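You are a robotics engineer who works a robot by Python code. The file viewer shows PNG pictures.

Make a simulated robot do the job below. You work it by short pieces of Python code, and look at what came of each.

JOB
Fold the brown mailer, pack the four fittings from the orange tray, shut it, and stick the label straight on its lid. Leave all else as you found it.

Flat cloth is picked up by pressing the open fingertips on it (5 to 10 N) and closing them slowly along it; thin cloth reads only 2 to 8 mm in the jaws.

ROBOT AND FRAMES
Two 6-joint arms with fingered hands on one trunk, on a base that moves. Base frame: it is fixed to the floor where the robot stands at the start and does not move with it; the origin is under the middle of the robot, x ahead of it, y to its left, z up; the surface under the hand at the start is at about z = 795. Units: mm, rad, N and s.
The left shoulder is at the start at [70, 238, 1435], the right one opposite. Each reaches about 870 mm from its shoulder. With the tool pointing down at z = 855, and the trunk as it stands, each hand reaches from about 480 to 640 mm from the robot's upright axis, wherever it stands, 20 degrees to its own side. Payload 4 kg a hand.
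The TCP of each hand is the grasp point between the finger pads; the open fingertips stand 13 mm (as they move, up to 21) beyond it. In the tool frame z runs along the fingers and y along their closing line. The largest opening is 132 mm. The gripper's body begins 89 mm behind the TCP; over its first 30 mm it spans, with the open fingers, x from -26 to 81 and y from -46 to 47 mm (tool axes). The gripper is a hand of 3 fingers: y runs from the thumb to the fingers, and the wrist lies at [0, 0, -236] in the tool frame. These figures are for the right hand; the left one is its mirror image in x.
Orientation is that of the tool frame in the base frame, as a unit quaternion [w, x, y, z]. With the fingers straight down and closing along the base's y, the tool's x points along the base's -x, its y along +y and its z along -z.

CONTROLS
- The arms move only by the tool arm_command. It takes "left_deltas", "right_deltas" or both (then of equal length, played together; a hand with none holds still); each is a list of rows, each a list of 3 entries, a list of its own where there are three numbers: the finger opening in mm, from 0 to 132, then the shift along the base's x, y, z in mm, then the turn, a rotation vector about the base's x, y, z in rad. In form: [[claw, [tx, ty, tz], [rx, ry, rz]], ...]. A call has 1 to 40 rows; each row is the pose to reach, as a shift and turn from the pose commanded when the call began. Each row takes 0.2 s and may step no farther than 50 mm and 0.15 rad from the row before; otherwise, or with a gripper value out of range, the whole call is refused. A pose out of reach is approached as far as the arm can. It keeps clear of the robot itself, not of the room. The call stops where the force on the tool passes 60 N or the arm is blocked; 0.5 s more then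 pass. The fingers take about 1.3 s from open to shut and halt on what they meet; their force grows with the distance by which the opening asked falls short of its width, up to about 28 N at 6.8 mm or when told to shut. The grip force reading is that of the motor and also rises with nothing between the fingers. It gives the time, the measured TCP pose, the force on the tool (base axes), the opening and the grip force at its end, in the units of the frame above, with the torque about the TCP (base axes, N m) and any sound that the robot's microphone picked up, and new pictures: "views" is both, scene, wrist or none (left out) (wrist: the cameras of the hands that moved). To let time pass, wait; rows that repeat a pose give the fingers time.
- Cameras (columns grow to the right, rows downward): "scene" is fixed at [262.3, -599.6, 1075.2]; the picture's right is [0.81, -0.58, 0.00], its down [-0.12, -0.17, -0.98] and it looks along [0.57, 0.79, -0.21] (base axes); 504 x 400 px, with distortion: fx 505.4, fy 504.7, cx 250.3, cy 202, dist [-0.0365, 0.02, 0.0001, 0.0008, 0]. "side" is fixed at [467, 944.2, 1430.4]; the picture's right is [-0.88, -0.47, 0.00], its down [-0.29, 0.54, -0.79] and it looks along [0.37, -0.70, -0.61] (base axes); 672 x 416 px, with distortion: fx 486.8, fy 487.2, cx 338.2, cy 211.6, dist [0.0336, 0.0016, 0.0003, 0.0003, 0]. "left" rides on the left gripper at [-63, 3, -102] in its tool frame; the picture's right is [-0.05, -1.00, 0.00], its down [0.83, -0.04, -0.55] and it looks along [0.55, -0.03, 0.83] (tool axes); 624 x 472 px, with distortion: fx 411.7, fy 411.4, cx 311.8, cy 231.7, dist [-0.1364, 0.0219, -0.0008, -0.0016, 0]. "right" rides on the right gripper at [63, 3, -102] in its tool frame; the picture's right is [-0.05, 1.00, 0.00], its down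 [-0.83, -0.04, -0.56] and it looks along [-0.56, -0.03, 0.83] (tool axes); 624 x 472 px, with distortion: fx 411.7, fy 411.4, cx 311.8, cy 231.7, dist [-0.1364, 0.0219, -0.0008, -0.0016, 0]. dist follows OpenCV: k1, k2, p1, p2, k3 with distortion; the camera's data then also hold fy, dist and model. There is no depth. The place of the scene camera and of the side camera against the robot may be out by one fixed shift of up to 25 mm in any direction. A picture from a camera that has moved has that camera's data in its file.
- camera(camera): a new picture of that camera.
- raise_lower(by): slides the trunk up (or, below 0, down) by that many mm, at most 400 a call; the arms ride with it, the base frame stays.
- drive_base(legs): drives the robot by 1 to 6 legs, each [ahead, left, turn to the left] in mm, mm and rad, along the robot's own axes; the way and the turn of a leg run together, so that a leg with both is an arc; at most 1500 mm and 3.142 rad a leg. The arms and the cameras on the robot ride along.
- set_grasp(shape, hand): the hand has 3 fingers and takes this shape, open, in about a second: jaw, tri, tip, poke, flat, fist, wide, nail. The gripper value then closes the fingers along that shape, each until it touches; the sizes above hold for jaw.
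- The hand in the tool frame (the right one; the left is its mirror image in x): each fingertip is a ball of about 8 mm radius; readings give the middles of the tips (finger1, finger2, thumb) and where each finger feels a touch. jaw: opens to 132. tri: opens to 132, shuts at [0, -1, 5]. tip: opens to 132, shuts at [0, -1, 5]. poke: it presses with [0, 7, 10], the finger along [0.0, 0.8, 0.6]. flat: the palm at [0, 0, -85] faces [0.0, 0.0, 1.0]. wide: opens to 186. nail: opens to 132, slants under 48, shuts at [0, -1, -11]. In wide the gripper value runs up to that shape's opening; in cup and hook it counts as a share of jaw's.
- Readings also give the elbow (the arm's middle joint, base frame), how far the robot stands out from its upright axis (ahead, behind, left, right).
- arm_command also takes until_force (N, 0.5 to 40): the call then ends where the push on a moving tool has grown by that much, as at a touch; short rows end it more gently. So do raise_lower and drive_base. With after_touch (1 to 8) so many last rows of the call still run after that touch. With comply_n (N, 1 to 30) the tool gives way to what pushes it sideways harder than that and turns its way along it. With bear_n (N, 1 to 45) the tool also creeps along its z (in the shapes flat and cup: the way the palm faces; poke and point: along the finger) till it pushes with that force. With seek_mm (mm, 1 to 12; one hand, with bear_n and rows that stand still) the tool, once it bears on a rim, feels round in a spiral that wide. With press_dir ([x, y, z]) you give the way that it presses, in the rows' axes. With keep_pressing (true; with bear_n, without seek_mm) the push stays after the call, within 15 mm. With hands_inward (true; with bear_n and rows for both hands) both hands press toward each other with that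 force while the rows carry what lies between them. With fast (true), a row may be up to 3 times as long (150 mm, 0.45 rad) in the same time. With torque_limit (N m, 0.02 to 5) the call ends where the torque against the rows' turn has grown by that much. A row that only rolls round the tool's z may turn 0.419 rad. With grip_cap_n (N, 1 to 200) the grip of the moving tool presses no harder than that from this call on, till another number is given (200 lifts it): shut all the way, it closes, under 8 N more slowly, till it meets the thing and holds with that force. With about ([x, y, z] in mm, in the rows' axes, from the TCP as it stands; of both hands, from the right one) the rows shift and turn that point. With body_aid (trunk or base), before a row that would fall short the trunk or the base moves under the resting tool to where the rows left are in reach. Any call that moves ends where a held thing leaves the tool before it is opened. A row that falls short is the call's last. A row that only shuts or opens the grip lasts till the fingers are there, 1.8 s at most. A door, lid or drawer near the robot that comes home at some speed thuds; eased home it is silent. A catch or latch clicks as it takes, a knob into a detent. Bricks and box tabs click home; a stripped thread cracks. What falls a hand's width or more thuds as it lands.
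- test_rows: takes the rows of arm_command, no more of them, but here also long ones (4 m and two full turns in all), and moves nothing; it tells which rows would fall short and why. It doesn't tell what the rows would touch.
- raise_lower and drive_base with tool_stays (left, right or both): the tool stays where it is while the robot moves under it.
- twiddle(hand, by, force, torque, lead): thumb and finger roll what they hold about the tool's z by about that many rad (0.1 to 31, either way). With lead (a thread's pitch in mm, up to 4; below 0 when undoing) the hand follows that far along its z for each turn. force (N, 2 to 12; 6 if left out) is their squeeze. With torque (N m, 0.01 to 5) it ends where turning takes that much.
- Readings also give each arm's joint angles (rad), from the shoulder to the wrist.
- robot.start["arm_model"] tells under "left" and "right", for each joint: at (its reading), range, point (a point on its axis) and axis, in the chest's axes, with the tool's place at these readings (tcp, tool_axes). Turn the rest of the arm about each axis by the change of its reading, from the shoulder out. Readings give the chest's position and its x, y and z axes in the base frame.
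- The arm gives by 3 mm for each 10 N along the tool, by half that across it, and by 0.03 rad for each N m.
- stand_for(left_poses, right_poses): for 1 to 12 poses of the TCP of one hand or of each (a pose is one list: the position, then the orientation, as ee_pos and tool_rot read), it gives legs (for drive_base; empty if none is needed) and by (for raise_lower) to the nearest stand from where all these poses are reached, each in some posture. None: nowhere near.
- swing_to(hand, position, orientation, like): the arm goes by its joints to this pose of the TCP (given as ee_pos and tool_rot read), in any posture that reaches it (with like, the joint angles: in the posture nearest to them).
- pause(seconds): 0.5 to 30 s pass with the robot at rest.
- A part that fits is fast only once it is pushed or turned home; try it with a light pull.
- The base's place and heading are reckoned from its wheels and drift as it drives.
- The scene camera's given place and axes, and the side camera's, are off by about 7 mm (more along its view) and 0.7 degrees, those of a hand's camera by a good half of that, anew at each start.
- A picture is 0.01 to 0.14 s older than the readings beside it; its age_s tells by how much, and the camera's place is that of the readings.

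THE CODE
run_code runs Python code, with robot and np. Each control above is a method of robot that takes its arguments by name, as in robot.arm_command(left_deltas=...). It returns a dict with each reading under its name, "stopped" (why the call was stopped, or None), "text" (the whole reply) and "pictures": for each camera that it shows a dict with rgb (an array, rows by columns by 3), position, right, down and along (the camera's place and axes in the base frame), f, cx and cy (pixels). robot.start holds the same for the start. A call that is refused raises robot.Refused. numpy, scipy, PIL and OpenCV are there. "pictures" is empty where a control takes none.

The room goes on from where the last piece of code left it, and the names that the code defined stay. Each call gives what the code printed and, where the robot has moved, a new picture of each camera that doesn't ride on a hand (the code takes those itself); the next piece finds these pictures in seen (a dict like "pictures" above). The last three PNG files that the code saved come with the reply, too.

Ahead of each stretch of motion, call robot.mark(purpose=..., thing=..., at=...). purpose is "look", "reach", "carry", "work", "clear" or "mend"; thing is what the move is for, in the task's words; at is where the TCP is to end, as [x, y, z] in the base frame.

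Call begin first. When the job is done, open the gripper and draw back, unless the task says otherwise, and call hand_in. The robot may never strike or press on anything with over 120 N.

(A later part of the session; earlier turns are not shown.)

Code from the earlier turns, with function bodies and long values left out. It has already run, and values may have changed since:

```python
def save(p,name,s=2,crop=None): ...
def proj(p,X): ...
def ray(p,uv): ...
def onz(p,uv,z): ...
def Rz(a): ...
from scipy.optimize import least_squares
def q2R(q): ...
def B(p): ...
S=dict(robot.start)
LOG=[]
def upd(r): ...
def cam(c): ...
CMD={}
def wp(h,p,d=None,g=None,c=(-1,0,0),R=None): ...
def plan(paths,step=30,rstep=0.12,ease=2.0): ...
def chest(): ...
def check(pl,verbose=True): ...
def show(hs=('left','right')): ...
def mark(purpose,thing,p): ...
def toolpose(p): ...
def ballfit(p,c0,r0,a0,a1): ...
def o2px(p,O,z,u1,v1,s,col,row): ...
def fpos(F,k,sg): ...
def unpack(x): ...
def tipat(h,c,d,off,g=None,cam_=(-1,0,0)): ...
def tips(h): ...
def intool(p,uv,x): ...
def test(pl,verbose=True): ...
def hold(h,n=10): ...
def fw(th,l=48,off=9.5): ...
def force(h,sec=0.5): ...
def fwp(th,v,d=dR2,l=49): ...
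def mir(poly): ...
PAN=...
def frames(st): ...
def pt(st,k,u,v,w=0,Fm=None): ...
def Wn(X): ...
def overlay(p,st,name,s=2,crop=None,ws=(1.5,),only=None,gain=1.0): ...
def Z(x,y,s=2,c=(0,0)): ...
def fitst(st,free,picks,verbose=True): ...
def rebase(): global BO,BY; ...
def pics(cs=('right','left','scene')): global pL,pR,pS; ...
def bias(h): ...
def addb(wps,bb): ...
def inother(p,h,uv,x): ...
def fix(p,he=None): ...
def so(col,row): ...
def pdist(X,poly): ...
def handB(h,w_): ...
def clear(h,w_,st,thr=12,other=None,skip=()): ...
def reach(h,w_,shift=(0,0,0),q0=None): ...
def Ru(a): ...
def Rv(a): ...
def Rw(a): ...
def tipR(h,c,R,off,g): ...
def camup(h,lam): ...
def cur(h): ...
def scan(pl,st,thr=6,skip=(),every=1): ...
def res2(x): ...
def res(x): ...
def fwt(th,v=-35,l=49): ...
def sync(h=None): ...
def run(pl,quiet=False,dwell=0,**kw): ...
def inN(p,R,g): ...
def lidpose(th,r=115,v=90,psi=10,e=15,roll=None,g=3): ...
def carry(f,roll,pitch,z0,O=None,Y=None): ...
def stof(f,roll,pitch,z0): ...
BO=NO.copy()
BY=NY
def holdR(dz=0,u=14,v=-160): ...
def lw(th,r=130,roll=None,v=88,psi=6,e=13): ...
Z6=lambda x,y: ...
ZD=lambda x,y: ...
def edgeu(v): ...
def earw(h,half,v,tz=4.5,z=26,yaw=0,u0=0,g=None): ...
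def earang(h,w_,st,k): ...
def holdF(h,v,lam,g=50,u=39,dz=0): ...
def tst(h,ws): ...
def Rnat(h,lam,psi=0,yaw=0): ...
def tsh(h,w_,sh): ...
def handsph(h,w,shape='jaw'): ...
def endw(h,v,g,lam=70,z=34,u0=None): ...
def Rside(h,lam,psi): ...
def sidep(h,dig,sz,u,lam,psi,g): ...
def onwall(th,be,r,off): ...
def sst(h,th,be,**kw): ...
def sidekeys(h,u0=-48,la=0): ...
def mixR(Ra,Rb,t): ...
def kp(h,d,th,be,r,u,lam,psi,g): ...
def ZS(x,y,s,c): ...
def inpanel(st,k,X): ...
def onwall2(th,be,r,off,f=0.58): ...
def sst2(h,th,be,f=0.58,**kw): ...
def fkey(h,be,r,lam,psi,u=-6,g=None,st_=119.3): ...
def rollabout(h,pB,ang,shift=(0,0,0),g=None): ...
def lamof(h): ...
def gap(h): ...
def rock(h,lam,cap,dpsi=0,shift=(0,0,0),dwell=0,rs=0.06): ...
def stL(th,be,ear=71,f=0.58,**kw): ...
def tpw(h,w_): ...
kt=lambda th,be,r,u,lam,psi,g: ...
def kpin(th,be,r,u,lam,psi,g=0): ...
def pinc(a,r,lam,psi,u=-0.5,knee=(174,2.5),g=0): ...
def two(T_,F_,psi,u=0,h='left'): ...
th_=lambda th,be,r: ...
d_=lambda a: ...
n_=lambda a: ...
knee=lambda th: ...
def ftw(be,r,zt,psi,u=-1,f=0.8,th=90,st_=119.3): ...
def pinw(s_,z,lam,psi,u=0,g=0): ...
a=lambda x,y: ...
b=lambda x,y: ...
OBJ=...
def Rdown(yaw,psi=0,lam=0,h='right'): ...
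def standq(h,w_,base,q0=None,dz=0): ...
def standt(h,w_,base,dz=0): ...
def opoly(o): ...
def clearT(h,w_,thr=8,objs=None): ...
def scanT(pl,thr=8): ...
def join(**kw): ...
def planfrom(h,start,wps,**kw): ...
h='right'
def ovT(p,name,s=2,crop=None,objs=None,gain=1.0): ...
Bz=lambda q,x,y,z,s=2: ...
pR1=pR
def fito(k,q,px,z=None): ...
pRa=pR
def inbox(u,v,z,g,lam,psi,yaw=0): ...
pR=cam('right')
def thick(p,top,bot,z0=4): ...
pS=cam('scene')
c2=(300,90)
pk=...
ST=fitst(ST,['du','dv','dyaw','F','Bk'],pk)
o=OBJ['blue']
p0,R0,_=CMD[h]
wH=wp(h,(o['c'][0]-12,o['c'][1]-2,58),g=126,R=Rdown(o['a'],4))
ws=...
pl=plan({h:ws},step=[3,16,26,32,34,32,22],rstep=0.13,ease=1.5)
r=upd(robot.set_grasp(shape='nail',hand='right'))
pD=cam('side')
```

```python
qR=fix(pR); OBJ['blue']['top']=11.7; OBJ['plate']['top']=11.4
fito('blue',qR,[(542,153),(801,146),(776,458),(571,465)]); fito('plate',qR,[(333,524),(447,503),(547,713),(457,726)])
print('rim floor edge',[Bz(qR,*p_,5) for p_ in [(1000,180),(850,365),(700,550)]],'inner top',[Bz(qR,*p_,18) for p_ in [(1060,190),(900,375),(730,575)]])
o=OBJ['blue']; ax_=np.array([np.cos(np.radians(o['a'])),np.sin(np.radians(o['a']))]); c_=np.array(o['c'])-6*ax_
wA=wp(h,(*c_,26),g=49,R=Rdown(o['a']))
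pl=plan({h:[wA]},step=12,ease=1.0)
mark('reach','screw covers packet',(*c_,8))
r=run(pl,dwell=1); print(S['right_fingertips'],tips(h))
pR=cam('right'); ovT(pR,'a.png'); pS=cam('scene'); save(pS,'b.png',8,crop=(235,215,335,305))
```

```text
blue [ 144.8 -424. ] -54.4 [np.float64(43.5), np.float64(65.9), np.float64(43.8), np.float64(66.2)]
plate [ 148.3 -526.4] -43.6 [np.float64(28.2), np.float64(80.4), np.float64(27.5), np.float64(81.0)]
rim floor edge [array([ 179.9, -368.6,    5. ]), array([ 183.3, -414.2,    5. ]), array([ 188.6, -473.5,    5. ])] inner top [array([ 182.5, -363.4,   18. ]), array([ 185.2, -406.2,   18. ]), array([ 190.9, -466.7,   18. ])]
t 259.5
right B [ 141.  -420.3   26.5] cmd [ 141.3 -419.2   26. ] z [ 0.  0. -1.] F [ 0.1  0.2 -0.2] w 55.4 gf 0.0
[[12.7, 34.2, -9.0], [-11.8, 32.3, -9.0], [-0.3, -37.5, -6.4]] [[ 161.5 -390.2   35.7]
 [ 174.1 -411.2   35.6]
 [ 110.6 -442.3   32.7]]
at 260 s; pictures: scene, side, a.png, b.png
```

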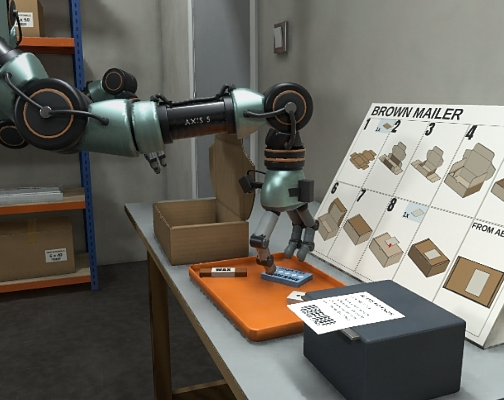

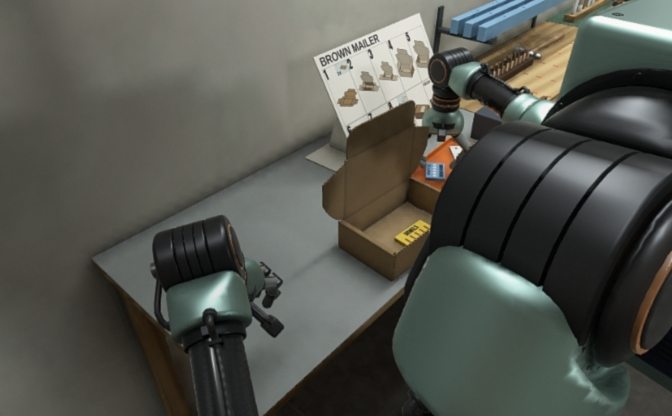

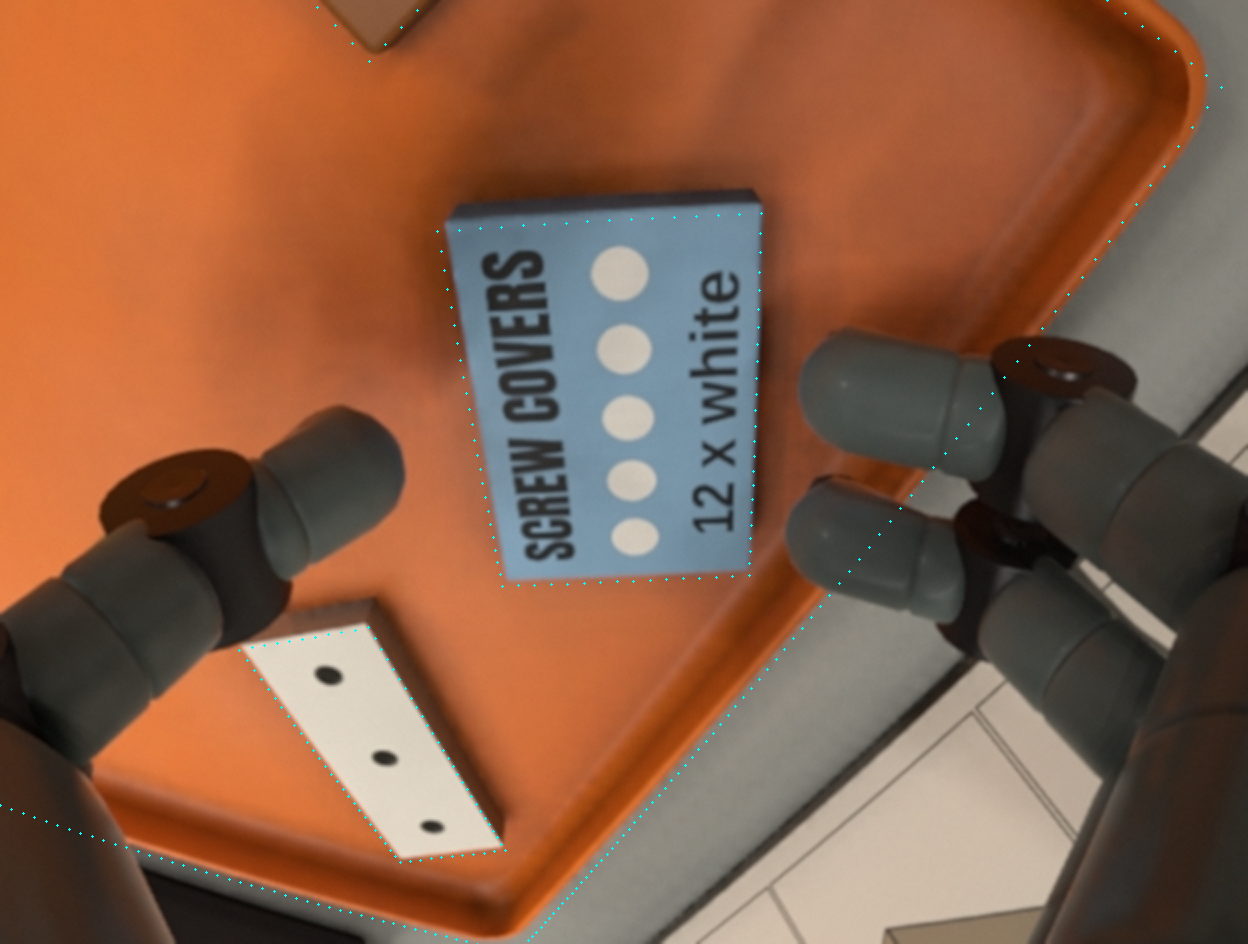

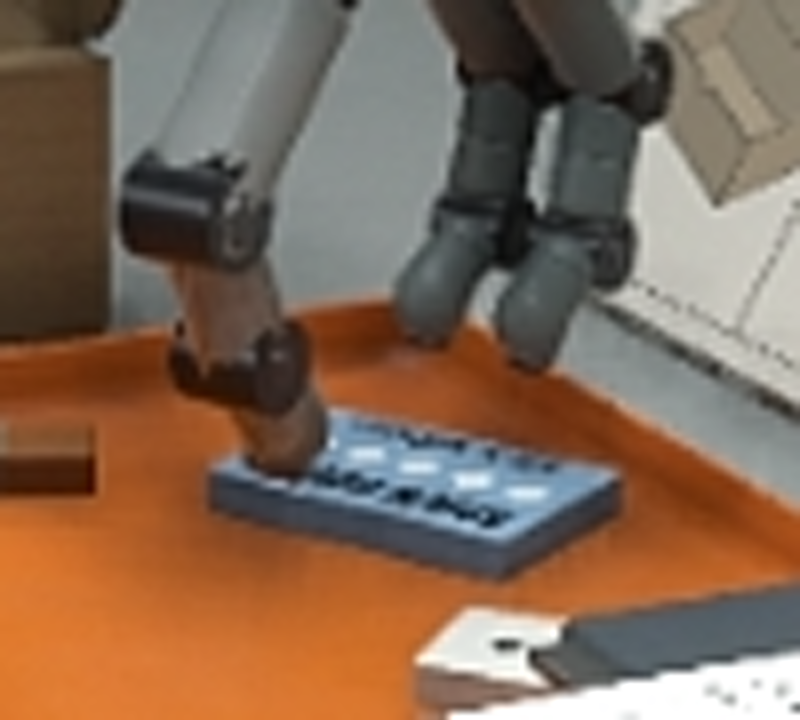

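```python
r=upd(robot.pause(seconds=0.5)); sync(h); print(S['right_grip_width'],S['right_fingertips']); print(tips(h))
pR=cam('right'); qR=fix(pR); 
p_old=dict(OBJ['blue'])
fito('blue',qR,[(445,222),(761,204),(750,569),(506,579)])
o=OBJ['blue']; Ro=Rw(o['a'])
print('tips in packet frame',((tips(h)-[*o['c'],0])@Ro).round(1))
for t in S['right_fingertips']: print((proj(qR,np.array(S['right_ee_pos'])+q2R(S['right_tool_rot'])@t)*2+0.5).round())
save(pR,'a.png',2)
```

```text
48.7 [[12.0, 32.0, -11.0], [-12.0, 31.4, -10.7], [0.1, -34.8, -8.5]]
[[ 160.1 -391.9   37.4]
 [ 173.6 -411.8   37.1]
 [ 112.6 -440.3   34.6]]
blue [ 144.5 -422.4] -54.4 [np.float64(43.7), np.float64(65.6), np.float64(44.0), np.float64(65.4)]
tips in packet frame [[-15.7  30.4  37.4]
 [  8.3  29.8  37.1]
 [ -4.  -36.3  34.6]]
[858. 402.]
[835. 553.]
[345. 492.]
at 260 s; pictures: scene, side, a.png
```

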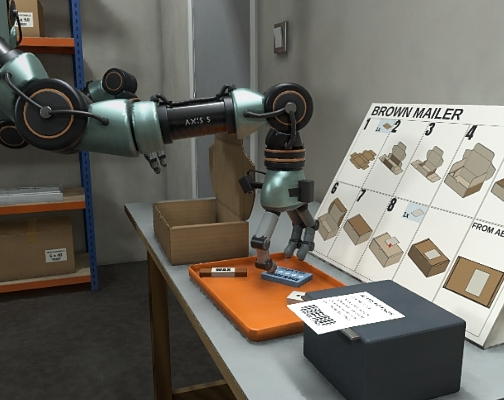

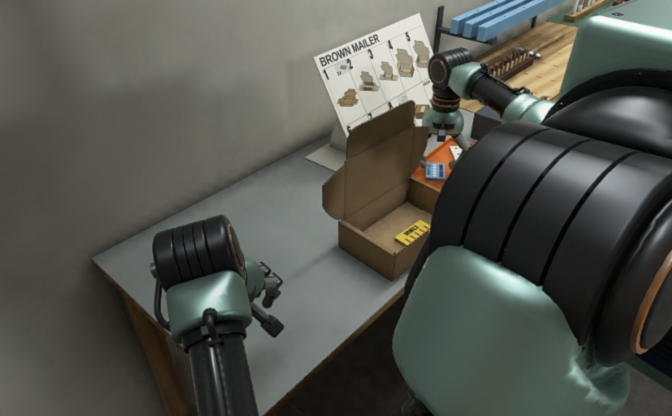

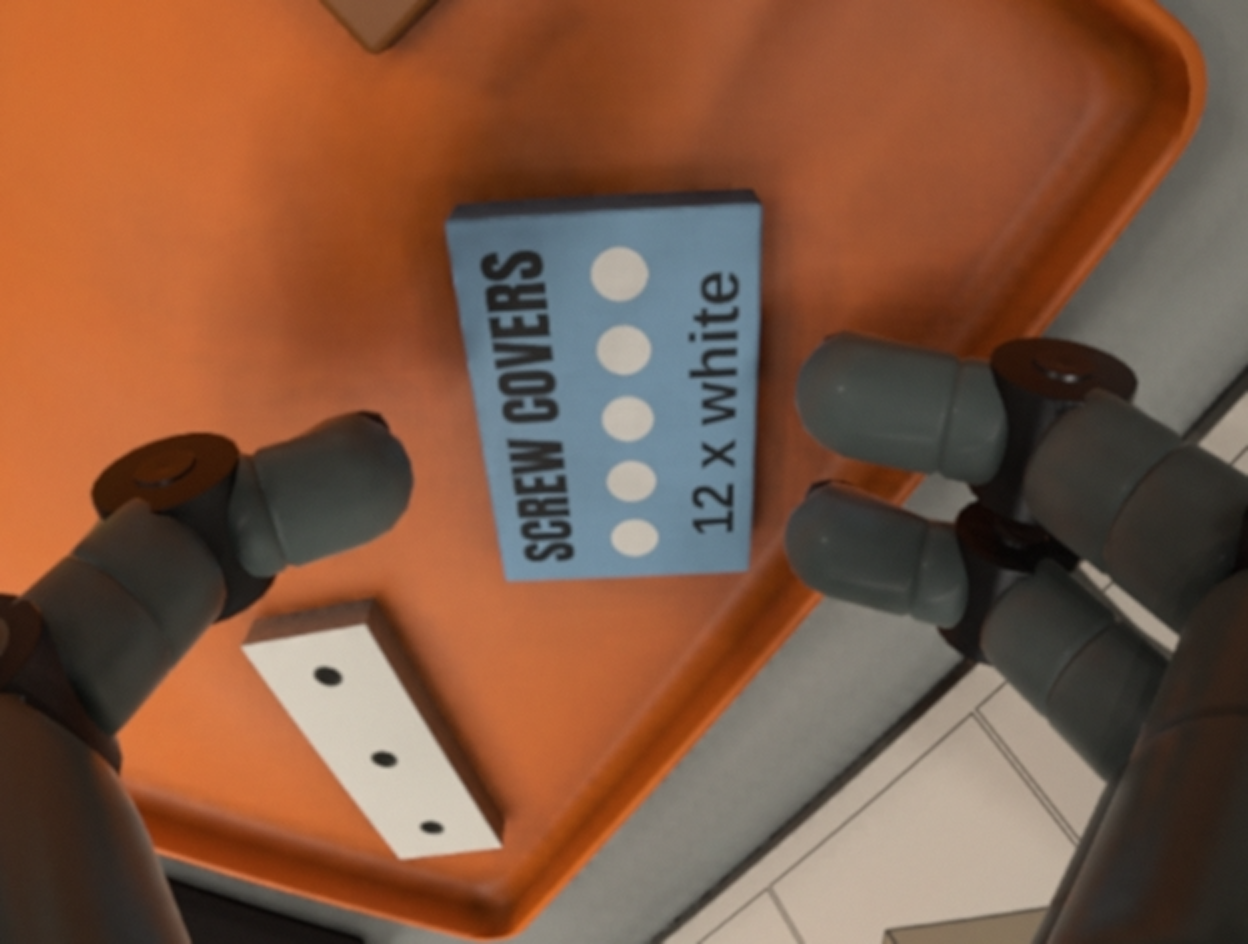

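```python
def Rnail(yaw,t=2.3): return Rw(yaw)@Ru(-t)@Rdown(0)
o=OBJ['blue']; Rn=Rnail(o['a']); print((Rn@np.array([0,31.7,-10.9]))[2],(Rn@np.array([0,-34.8,-8.5]))[2])
def ofr(o,x,y): return np.array(o['c'])+Rw(o['a'])[:2,:2]@[x,y]
c_=ofr(o,-2,13-31.7)
mark('work','screw covers packet',(*(c_+[-24,-3]),10))
pl=plan({h:[wp(h,(*c_,16),g=49,R=Rn)]},step=10,ease=1.0); r=run(pl,quiet=True)
r=upd(robot.arm_command(right_deltas=[[49,[0,0,-z],[0,0,0]] for z in (3,5,7,9)],until_force=2.0)); sync(h)
print(r['stopped'],r.get('right_touch')); show([h]); print(tips(h))
if r.get('right_touch') and r['right_touch'][2] is None:
    d=Rz(BY)@np.array([-24,-3,0.])
    r=upd(robot.arm_command(right_deltas=[[49,(d*k).tolist(),[0,0,0]] for k in (0,0.12,0.35,0.62,0.87,1)],bear_n=2.5,press_dir=[0,0,-1])); sync(h)
    print(r['stopped'],r.get('right_touch')); show([h]); print(tips(h))
pR=cam('right'); ovT(pR,'a.png')
```

```text
9.619041083465317 9.88973873860587
stopped in row 3 (right hand): the force on the tool changed by as much as was asked; the commanded pose now lies on the row's line, as far along as the tool got [[9.2, 27.8, -0.8], [-14.4, 28.3, -2.3], None]
right B [ 129.1 -430.8   12.4] cmd [ 129.1 -430.8   12.4] z [-0.04 -0.02 -1.  ] F [ 0.1 -0.6  1.2] w 49.1 gf 0.1
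[[ 148.4 -402.2   21. ]
 [ 162.4 -422.5   21.3]
 [ 101.5 -450.4   25.7]]
None [None, [-12.5, 29.3, -0.8], None]
right B [ 104.  -433.7   13.2] cmd [ 103.8 -433.7   12.9] z [-0.03 -0.02 -1.  ] F [ 1.4 -0.   1.1] w 49.5 gf 0.1
[[ 123.8 -404.4   21.9]
 [ 138.3 -424.2   22.4]
 [  76.3 -453.2   26.4]]
at 264 s; pictures: scene, side, a.png
```

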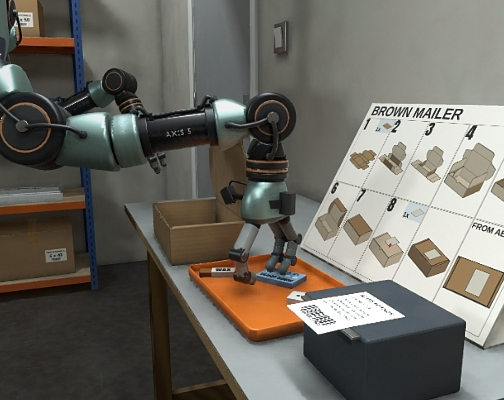

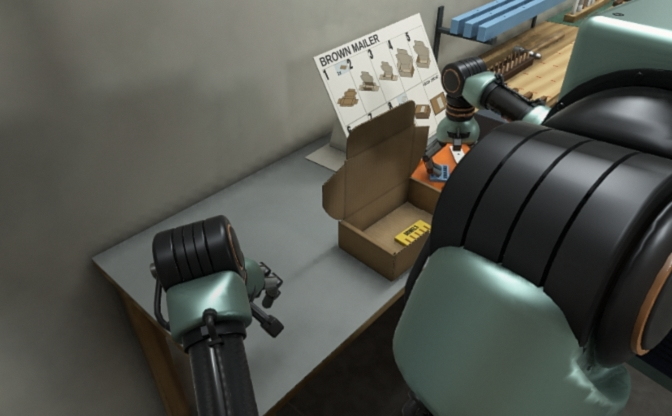

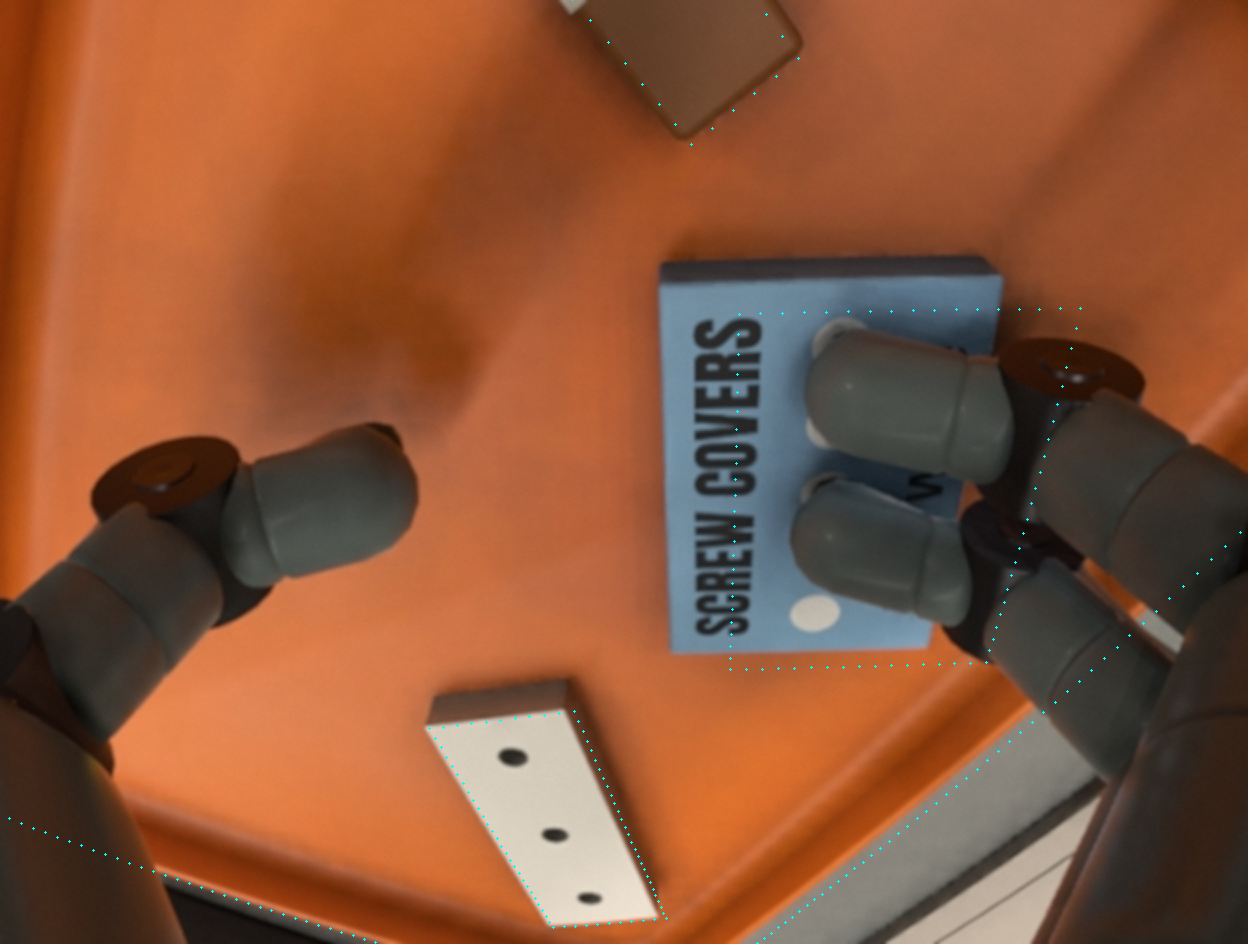

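```python
qR=fix(pR); fito('blue',qR,[(660,283),(1002,275),(927,648),(672,653)]); print(S['right_fingertips'])
print('wax end',[Bz(qR,*p_,12) for p_ in [(683,138),(800,44),(588,0),(765,0)]])
print('rim outer',[Bz(qR,*p_,18) for p_ in [(757,930),(1030,707),(1150,610)]],'inner',[Bz(qR,*p_,18) for p_ in [(735,930),(1010,705)]])
# link geometry from the picture: distal joint of the near finger
for px in [(1072,372),(1022,535),(163,475)]:
    d=ray(qR,Z(*px)); Rt=q2R(S['right_tool_rot']); o_=Rt.T@(qR['position']-S['right_ee_pos']); dt=Rt.T@d
    x={1072:21.5,1022:-2.5,163:10}[px[0]]; print((o_+dt*(x-o_[0])/dt[0]).round(1))
o=OBJ['blue']
for x in (-20,-12,4,12):
    f=ofr(o,x,o['W']/2+9.5); n=Rw(o['a'])[:2,:2]@[0,1.]; rim=lambda v:185.2+(-406.2-v)*0.094
    t=(rim(f[1])-f[0])/(n[0]+0.094*n[1]); print(x,f.round(1),round(t,1))
```

```text
blue [ 133.3 -425. ] -54.3 [np.float64(43.4), np.float64(66.6), np.float64(43.6), np.float64(66.2)]
[[12.4, 32.8, -9.9], [-12.1, 33.1, -10.4], [0.1, -34.3, -11.9]]
wax end [array([  88.6, -394.4,   12. ]), array([  93.5, -378.7,   12. ]), array([  71.7, -387.6,   12. ]), array([  87.6, -377.2,   12. ])]
rim outer [array([ 200.8, -525.4,   18. ]), array([ 190.7, -436.1,   18. ]), array([ 189.7, -409.5,   18. ])] inner [array([ 196.5, -528.2,   18. ]), array([ 187.2, -437.7,   18. ])]
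[ 21.5  49.5 -23.2]
[ -2.5  50.4 -20.4]
[ 10.  -54.3 -18.1]
-20 [ 147.6 -390.1] 41.7
-12 [ 152.3 -396.6] 37.0
4 [ 161.6 -409.6] 27.6
12 [ 166.3 -416.1] 22.9
at 264 s; pictures: none, as the robot has not moved
```

```python
def nailgrip(o,x,g,via=(),cap=5,bear=3,t=0,y=0.5):
    Rn=Rnail(o['a'],t); c_=ofr(o,x,y)
    pl=plan({h:list(via)+[wp(h,(*c_,15.5),g=g,R=Rn),wp(h,(*c_,7.5),g=g,R=Rn)]},step=[14]*len(via)+[12,7],ease=1.0); r=run(pl,quiet=True)
    r=upd(robot.arm_command(right_deltas=[[g,[0,0,-z],[0,0,0]] for z in (3,5.5,8)],until_force=3.0)); sync(h)
    print(str(r['stopped'])[:30],r.get('right_touch')); show([h]); print(((tips(h)-[*o['c'],0])@Rw(o['a'])).round(1).tolist())
    if B(S['right_ee_pos'])[2]>6.5: print('too high'); return False
    r=upd(robot.arm_command(right_deltas=[[0,[0,0,0],[0,0,0]]]*3,bear_n=bear,grip_cap_n=cap)); CMD[h][2]=0; sync(h)
    print(r['stopped'],r.get('right_touch')); show([h]); print(S['right_fingertips']); return True
p0,R0,_=CMD[h]
mark('reach','screw covers packet',(*ofr(o,-11,0),3))
ok=nailgrip(o,-11,49,via=[(p0+[0,0,3.5],R0,49)])
pR=cam('right'); ovT(pR,'a.png'); pS=cam('scene'); save(pS,'b.png',8,crop=(235,215,335,305))
```

```text
stopped in row 3 (right hand): [[10.3, 28.4, -1.9], [-11.5, 29.2, -2.1], None]
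right B [ 126.6 -415.7    2.9] cmd [ 126.6 -415.7    2.9] z [-0.01 -0.   -1.  ] F [0.1 0.9 1.1] w 49.6 gf 0.1
[[-23.0, 32.0, 12.5], [0.1, 32.6, 12.1], [-11.5, -34.2, 15.0]]
None [[10.9, 21.6, -7.8], [-11.3, 21.9, -8.3], [-0.4, -21.2, -10.6]]
right B [ 126.8 -416.3    0.7] cmd [ 126.9 -416.1   -0.6] z [-0.01 -0.   -1.  ] F [-0.5 -1.1  4.4] w 40.9 gf 4.7
[[12.4, 27.5, -11.2], [-11.9, 27.8, -11.4], [-0.8, -29.1, -12.0]]
at 269 s; pictures: scene, side, a.png, b.png
```

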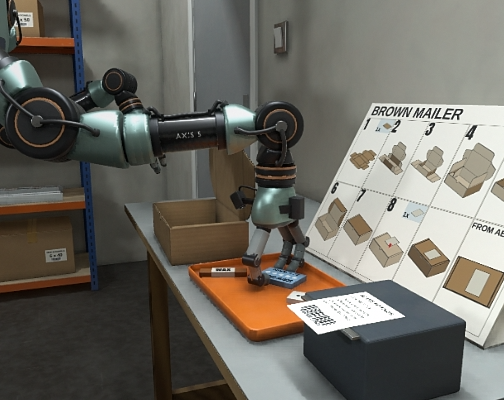

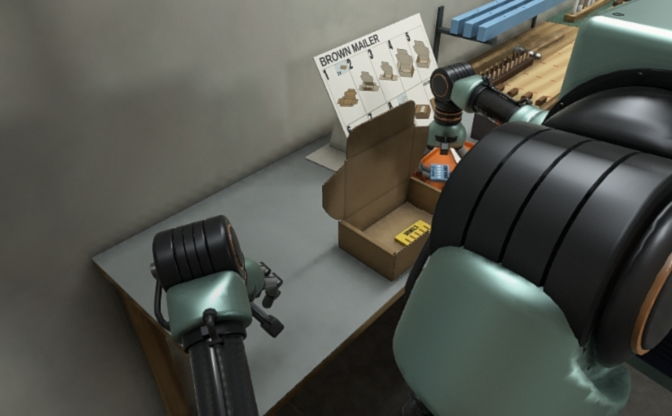

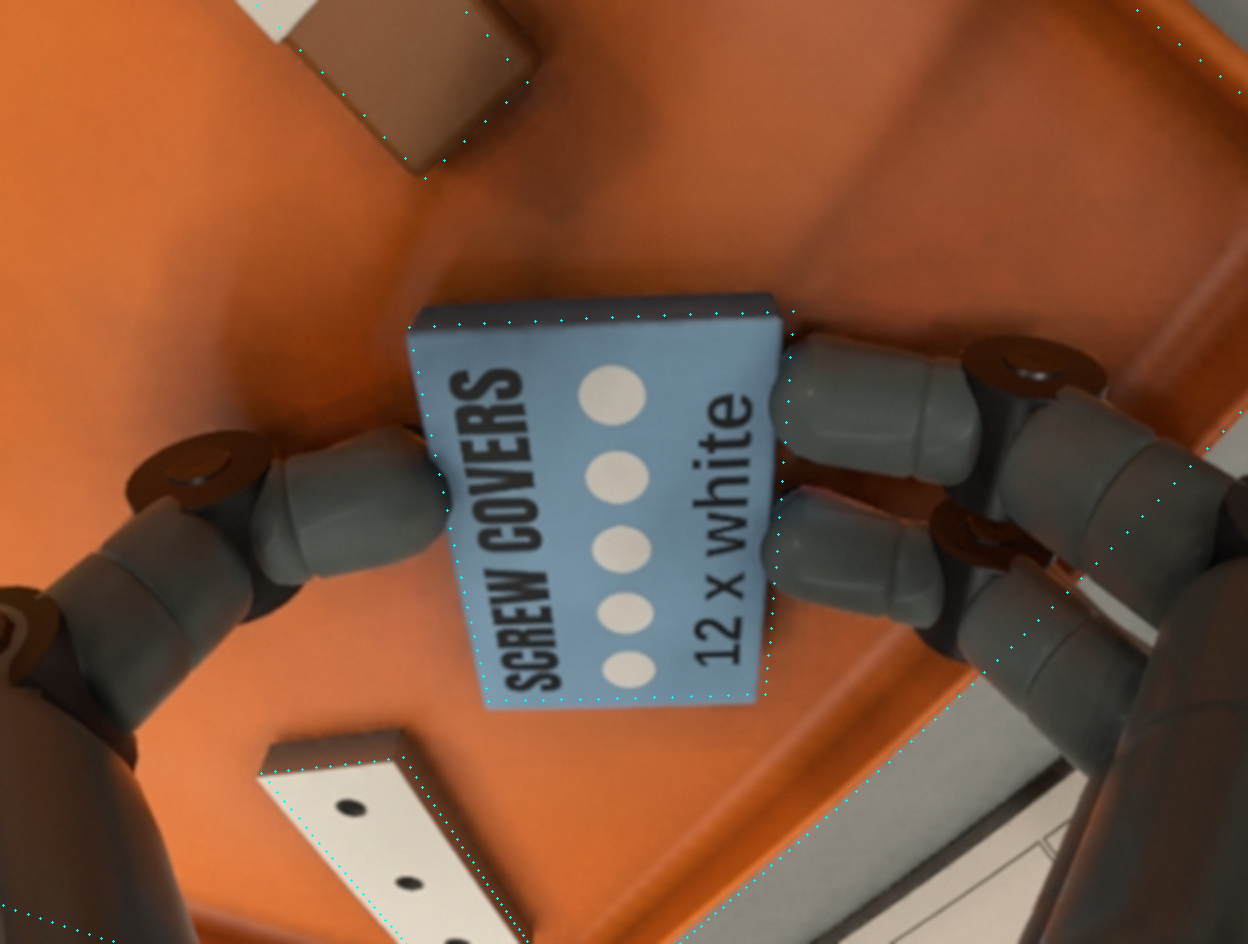

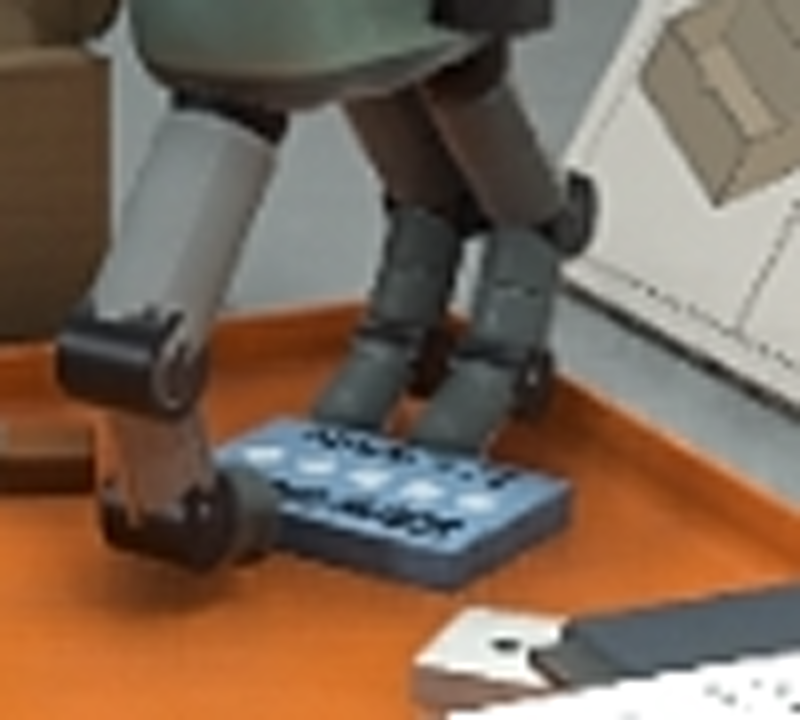

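```python
mark('carry','screw covers packet',B(CMD[h][0])+[0,0,30])
r=upd(robot.arm_command(right_deltas=[[0,[0,0,z],[0,0,0]] for z in (3,8,15,23,30)])); sync(h)
print(r['stopped'],r.get('right_touch')); show([h]); print(S['right_fingertips'])
pR=cam('right'); save(pR,'a.png',2); pS=cam('scene'); save(pS,'b.png',8,crop=(235,205,335,305))
```

```text
None [[12.1, 22.5, -11.2], [-12.0, 21.8, -11.2], [0.9, -22.1, -11.8]]
right B [ 127.  -415.5   29.4] cmd [ 127.  -415.5   29.4] z [-0.01 -0.   -1.  ] F [ 0.5  0.2 -0.3] w 40.8 gf 5.0
[[12.4, 27.5, -11.2], [-11.9, 27.8, -11.4], [-0.8, -29.1, -12.0]]
at 270 s; pictures: scene, side, a.png, b.png
```

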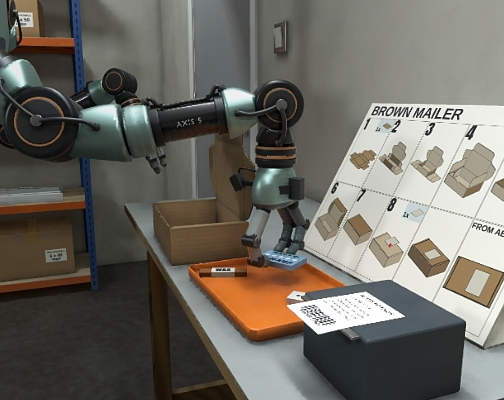

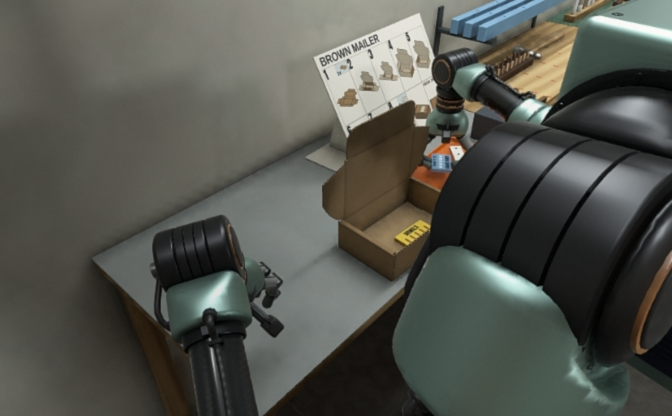

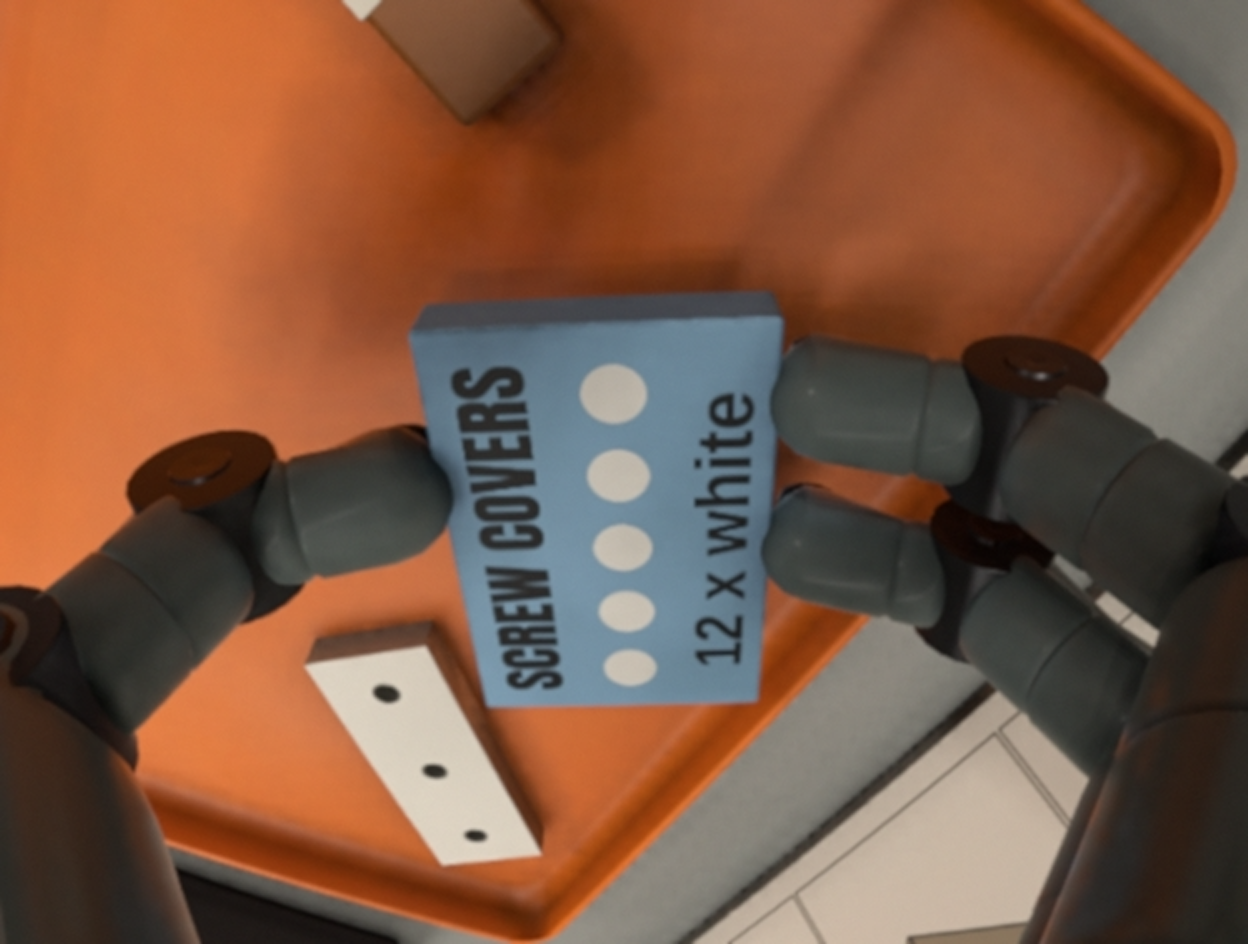

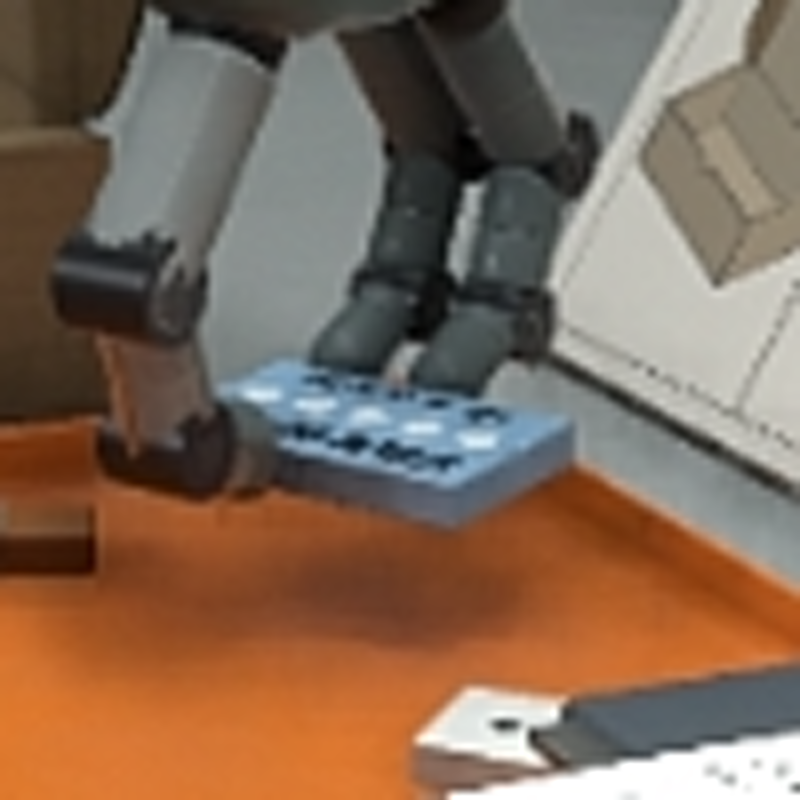

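```python
qS=fix(pS); Rt=q2R(S['right_tool_rot']); pt_=np.array(S['right_ee_pos'])
def intool(q,px,x):
    d=Rt.T@ray(q,px); o_=Rt.T@(q['position']-pt_); return (o_+d*(x-o_[0])/d[0]).round(1)
for n,px,x in [('th mid',(175,283),-11),('th dist',(205,450),-10),('f mid',(583,155),-22),('f dist',(533,325),-21),('f tip',(445,372),-12)]: print(n,intool(qS,ZS(*px,8,(235,205)),x))
qR=fix(pR)
for n,px,x in [('th mid',(-12,630),11),('th dist',(200,468),10),('f dist',(1034,370),21.5)]: print(n,intool(qR,Z(*px),x))
for g in (41,75): 
    o_,nm=handsph('right',g); print(g,[(n,a.round().tolist()) for n,a in zip(nm,o_) if n in('th_2','f1_2')][::4])
```

```text
th mid [-11.  -67.9 -52.6]
th dist [-10.  -57.1 -19.4]
f mid [-22.   55.5 -51.9]
f dist [-21.   39.1 -21.2]
f tip [-12.   21.3 -14.6]
th mid [ 11.  -58.8 -49.1]
th dist [ 10.  -49.4 -20.7]
f dist [ 21.5  44.  -26.8]
41 [('f1_2', [12.0, 48.0, -47.0, 12.0]), ('th_2', [0.0, -46.0, -47.0, 12.0])]
75 [('f1_2', [12.0, 52.0, -47.0, 12.0]), ('th_2', [0.0, -49.0, -47.0, 12.0])]
at 270 s; pictures: none, as the robot has not moved
```

```python
def jt(p,px,x):
    q=fix(p); S_=p['S']; hh=p['name']; Rt=q2R(S_[hh+'_tool_rot']); d=Rt.T@ray(q,Z(*px)); o_=Rt.T@(q['position']-np.array(S_[hh+'_ee_pos'])); return (o_+d*(x-o_[0])/d[0]).round(1)[1:].tolist()
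# jaw shape, right hand, g=76 (picture pRa), g=93 (pR1)
print('g76 th dist',jt(pRa,(185,470),10),'th mid',jt(pRa,(-5,628),11),'f dist',jt(pRa,(1078,346),21.5),'f mid',jt(pRa,(1255,490),23))
print('g93 th dist',jt(pR1,(150,470),10),'th mid',jt(pR1,(-25,625),11),'f dist',jt(pR1,(1122,346),21.5))
for p in LOG[::-1]:
    if p['name']=='left' and abs(p['S']['left_grip_width']-35.3)<0.2: break
print('g35 th dist',jt(p,(907,424),-10),'th mid',jt(p,(1152,570),-11),'f dist',jt(p,(276,299),-21.5),'f mid',jt(p,(45,435),-23))
for p in LOG[::-1]:
    if p['name']=='left' and abs(p['S']['left_grip_width']-13.3)<0.05: break
print('g3 th dist',jt(p,(798,418),-10),'th mid',jt(p,(1068,553),-11),'f dist',jt(p,(377,300),-21.5),'f mid',jt(p,(128,428),-23))
for p in LOG[::-1]:
    if p['name']=='right' and abs(p['S']['right_grip_width']-131.8)<0.05: break
print('g132 th dist',jt(p,(50,470),10),'th mid',jt(p,(15,620),11),'f dist',jt(p,(1200,350),21.5),'f mid',jt(p,(1245,503),23))
```

```text
g76 th dist [-51.9, -19.7] th mid [-58.9, -47.7] f dist [51.3, -19.7] f mid [52.6, -49.2]
g93 th dist [-56.2, -18.4] th mid [-61.1, -47.0] f dist [60.2, -18.3]
g35 th dist [-32.4, -17.1] th mid [-48.9, -43.8] f dist [39.5, -15.7] f mid [47.1, -47.0]
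g3 th dist [-18.0, -18.1] th mid [-39.4, -42.2] f dist [28.7, -16.7] f mid [40.7, -46.4]
g132 th dist [-70.3, -17.8] th mid [-56.2, -46.0] f dist [66.5, -21.1] f mid [51.7, -50.5]
at 270 s; pictures: none, as the robot has not moved
```

```python
def _hs0(h,w,shape=None):
    out=[];nm=[]; I=np.interp; nail=S[h+'_shape']=='nail' and w<52
    def chain(x,sg,name,th):
        if nail: J=[(w/2+8.6,-12,9),(w/2+29,-19.5,10.5),(60+0.33*(w-41),-49,12),(29,-92,12)] if th else [(w/2+7.3,-11,8.5),(w/2+24.5,-22.5,10),(60+0.33*(w-41),-49,12),(33,-92,12)]
        else:
            ty=I(w,[0,132],[8.3,74.5])
            J=[(ty,4,9),(I(w,[0,35,76,132],[17,32.5,52,70]),-18.5,10.5),(I(w,[0,35,76,93,132],[38.5,49,59,61,58]),-45,12),(29,-92,12)] if th else [(ty,4.7,8),(I(w,[0,35,76,132],[27,39.5,52,70]),I(w,[0,35,132],[-17,-16,-20]),10),(I(w,[0,35,76,132],[40,47,53,57]),-47,12),(33,-92,12)]
        for i in range(3):
            for t in np.linspace(0,1,5)[:-1]:
                a,b_=np.array(J[i]),np.array(J[i+1]); c=a+(b_-a)*t; out.append((x,sg*c[0],c[1],c[2]-(1 if t else 0))); nm.append(name+str(i)+('tip' if i==0 and t==0 else ''))
    chain(12,1,'f1_',0);chain(-12,1,'f2_',0);chain(0,-1,'th_',1)
    for y in(-20,0,20):
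        for z in(-110,-130): out.append((0,y,z,28));nm.append('body')
    for z in(-150,-175,-200): out.append((0,0,z,34));nm.append('cuff')
    out.append((0,0,-236,55));nm.append('wrist')
    out+=[(68,3,-106,17),(45,0,-114,8)];nm+=['cam','cam']
    out.append((-38,0,-120,13));nm.append('block')
    o=np.array(out,float)
    if h=='left': o[:,0]*=-1
    return o,nm
def withg(pl,g): return {h:[(p,R,g) for p,R,_ in s] for h,s in pl.items()}
def objclear(w_,x0,x1,W_,zt=-12,zb=-4):
    p,R,g=w_; X=np.array([B(p+R@np.array([x,y,z])) for x in np.linspace(x0,x1,4) for y in(-W_/2,W_/2) for z in(zt,zb)]); Fm=frames(ST)
    return min((round(pdist((X-Fm[k][1])@Fm[k][0],PAN[k][3]).min()),k) for k in PAN if k!='floor')
del OBJ['blue']
ws=[wp(h,(100,-428,58),g=0,R=Rdown(-42,4)),wp(h,(42,-385,88),g=0,R=Rdown(-16,10,4)),inbox(-24,-130,92,0,9,13),inbox(-24,-45,90,0,13,14),inbox(-24,-13,66,0,15,9),inbox(-25,-12,38,0,14,5),inbox(-25,-12,16.5,0,13.5,3)]
pl=plan({h:ws},step=[22,30,32,30,22,16,10],rstep=0.11,ease=2); check(pl); scan(withg(pl,41),ST,16); print(test(pl)); print([objclear(w_,22,-44,44) for w_ in pl[h]][3:])
print(clear(h,(ws[-1][0],ws[-1][1],48),ST,16))
```

```text
right rows 20 min margin 0.07 at 13, err 0.0, max dq 0.13 q [ 0.19 -0.12  0.    1.72  0.12 -1.87 -1.6 ]
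right clear: {'tR': (9, 'th_2', 16), 'iR': (7, 'th_2', 16), 'eFR': (10, 'th_2', 17), 'oR': (14, 'th_2', 16), 'floor': (9, 'th_0tip', 19), 'table': (12, 'th_0tip', 19)}
True
[(81, 'wR'), (80, 'wR'), (72, 'wR'), (57, 'wR'), (45, 'wR'), (39, 'oR'), (28, 'tR'), (27, 'oR'), (21, 'tR'), (28, 'F'), (23, 'F'), (19, 'F'), (18, 'F'), (18, 'F'), (18, 'F'), (18, 'F'), (18, 'F')]
{'floor': (9, 'th_0tip'), 'eFR': (8, 'th_2'), 'oR': (11, 'th_2'), 'tR': (11, 'th_2'), 'iR': (5, 'th_2'), 'table': (12, 'th_0tip')}
at 270 s; pictures: scene, side
```

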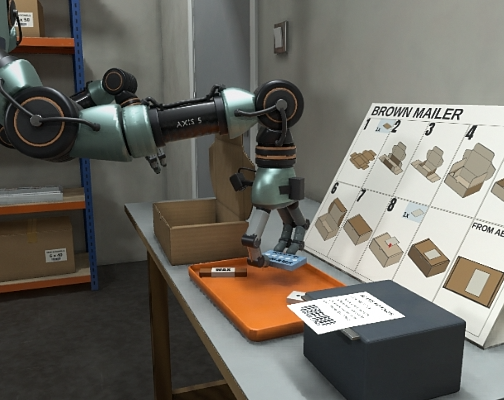

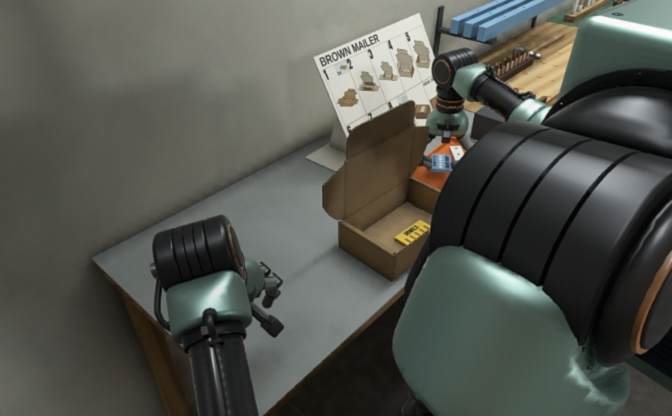

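```python
mark('carry','screw covers packet',B(ws[-1][0]))
r=run(pl); print(r.get('right_touch'))
pR=cam('right'); overlay(pR,ST,'a.png',2,only=('floor','F','Bk','iL','iR'))
```

```text
stopped: None {'right_touch': [[11.9, 21.4, -11.2], [-12.6, 21.8, -11.3], [-0.1, -21.7, -12.4]]}
t 274.1
right B [  34.  -199.4   16.9] cmd [  33.5 -200.1   16.5] z [ 0.06  0.23 -0.97] F [0.5 0.3 0.8] w 40.8 gf 5.0
[[11.9, 21.4, -11.2], [-12.6, 21.8, -11.3], [-0.1, -21.7, -12.4]]
at 274 s; pictures: scene, side, a.png
```

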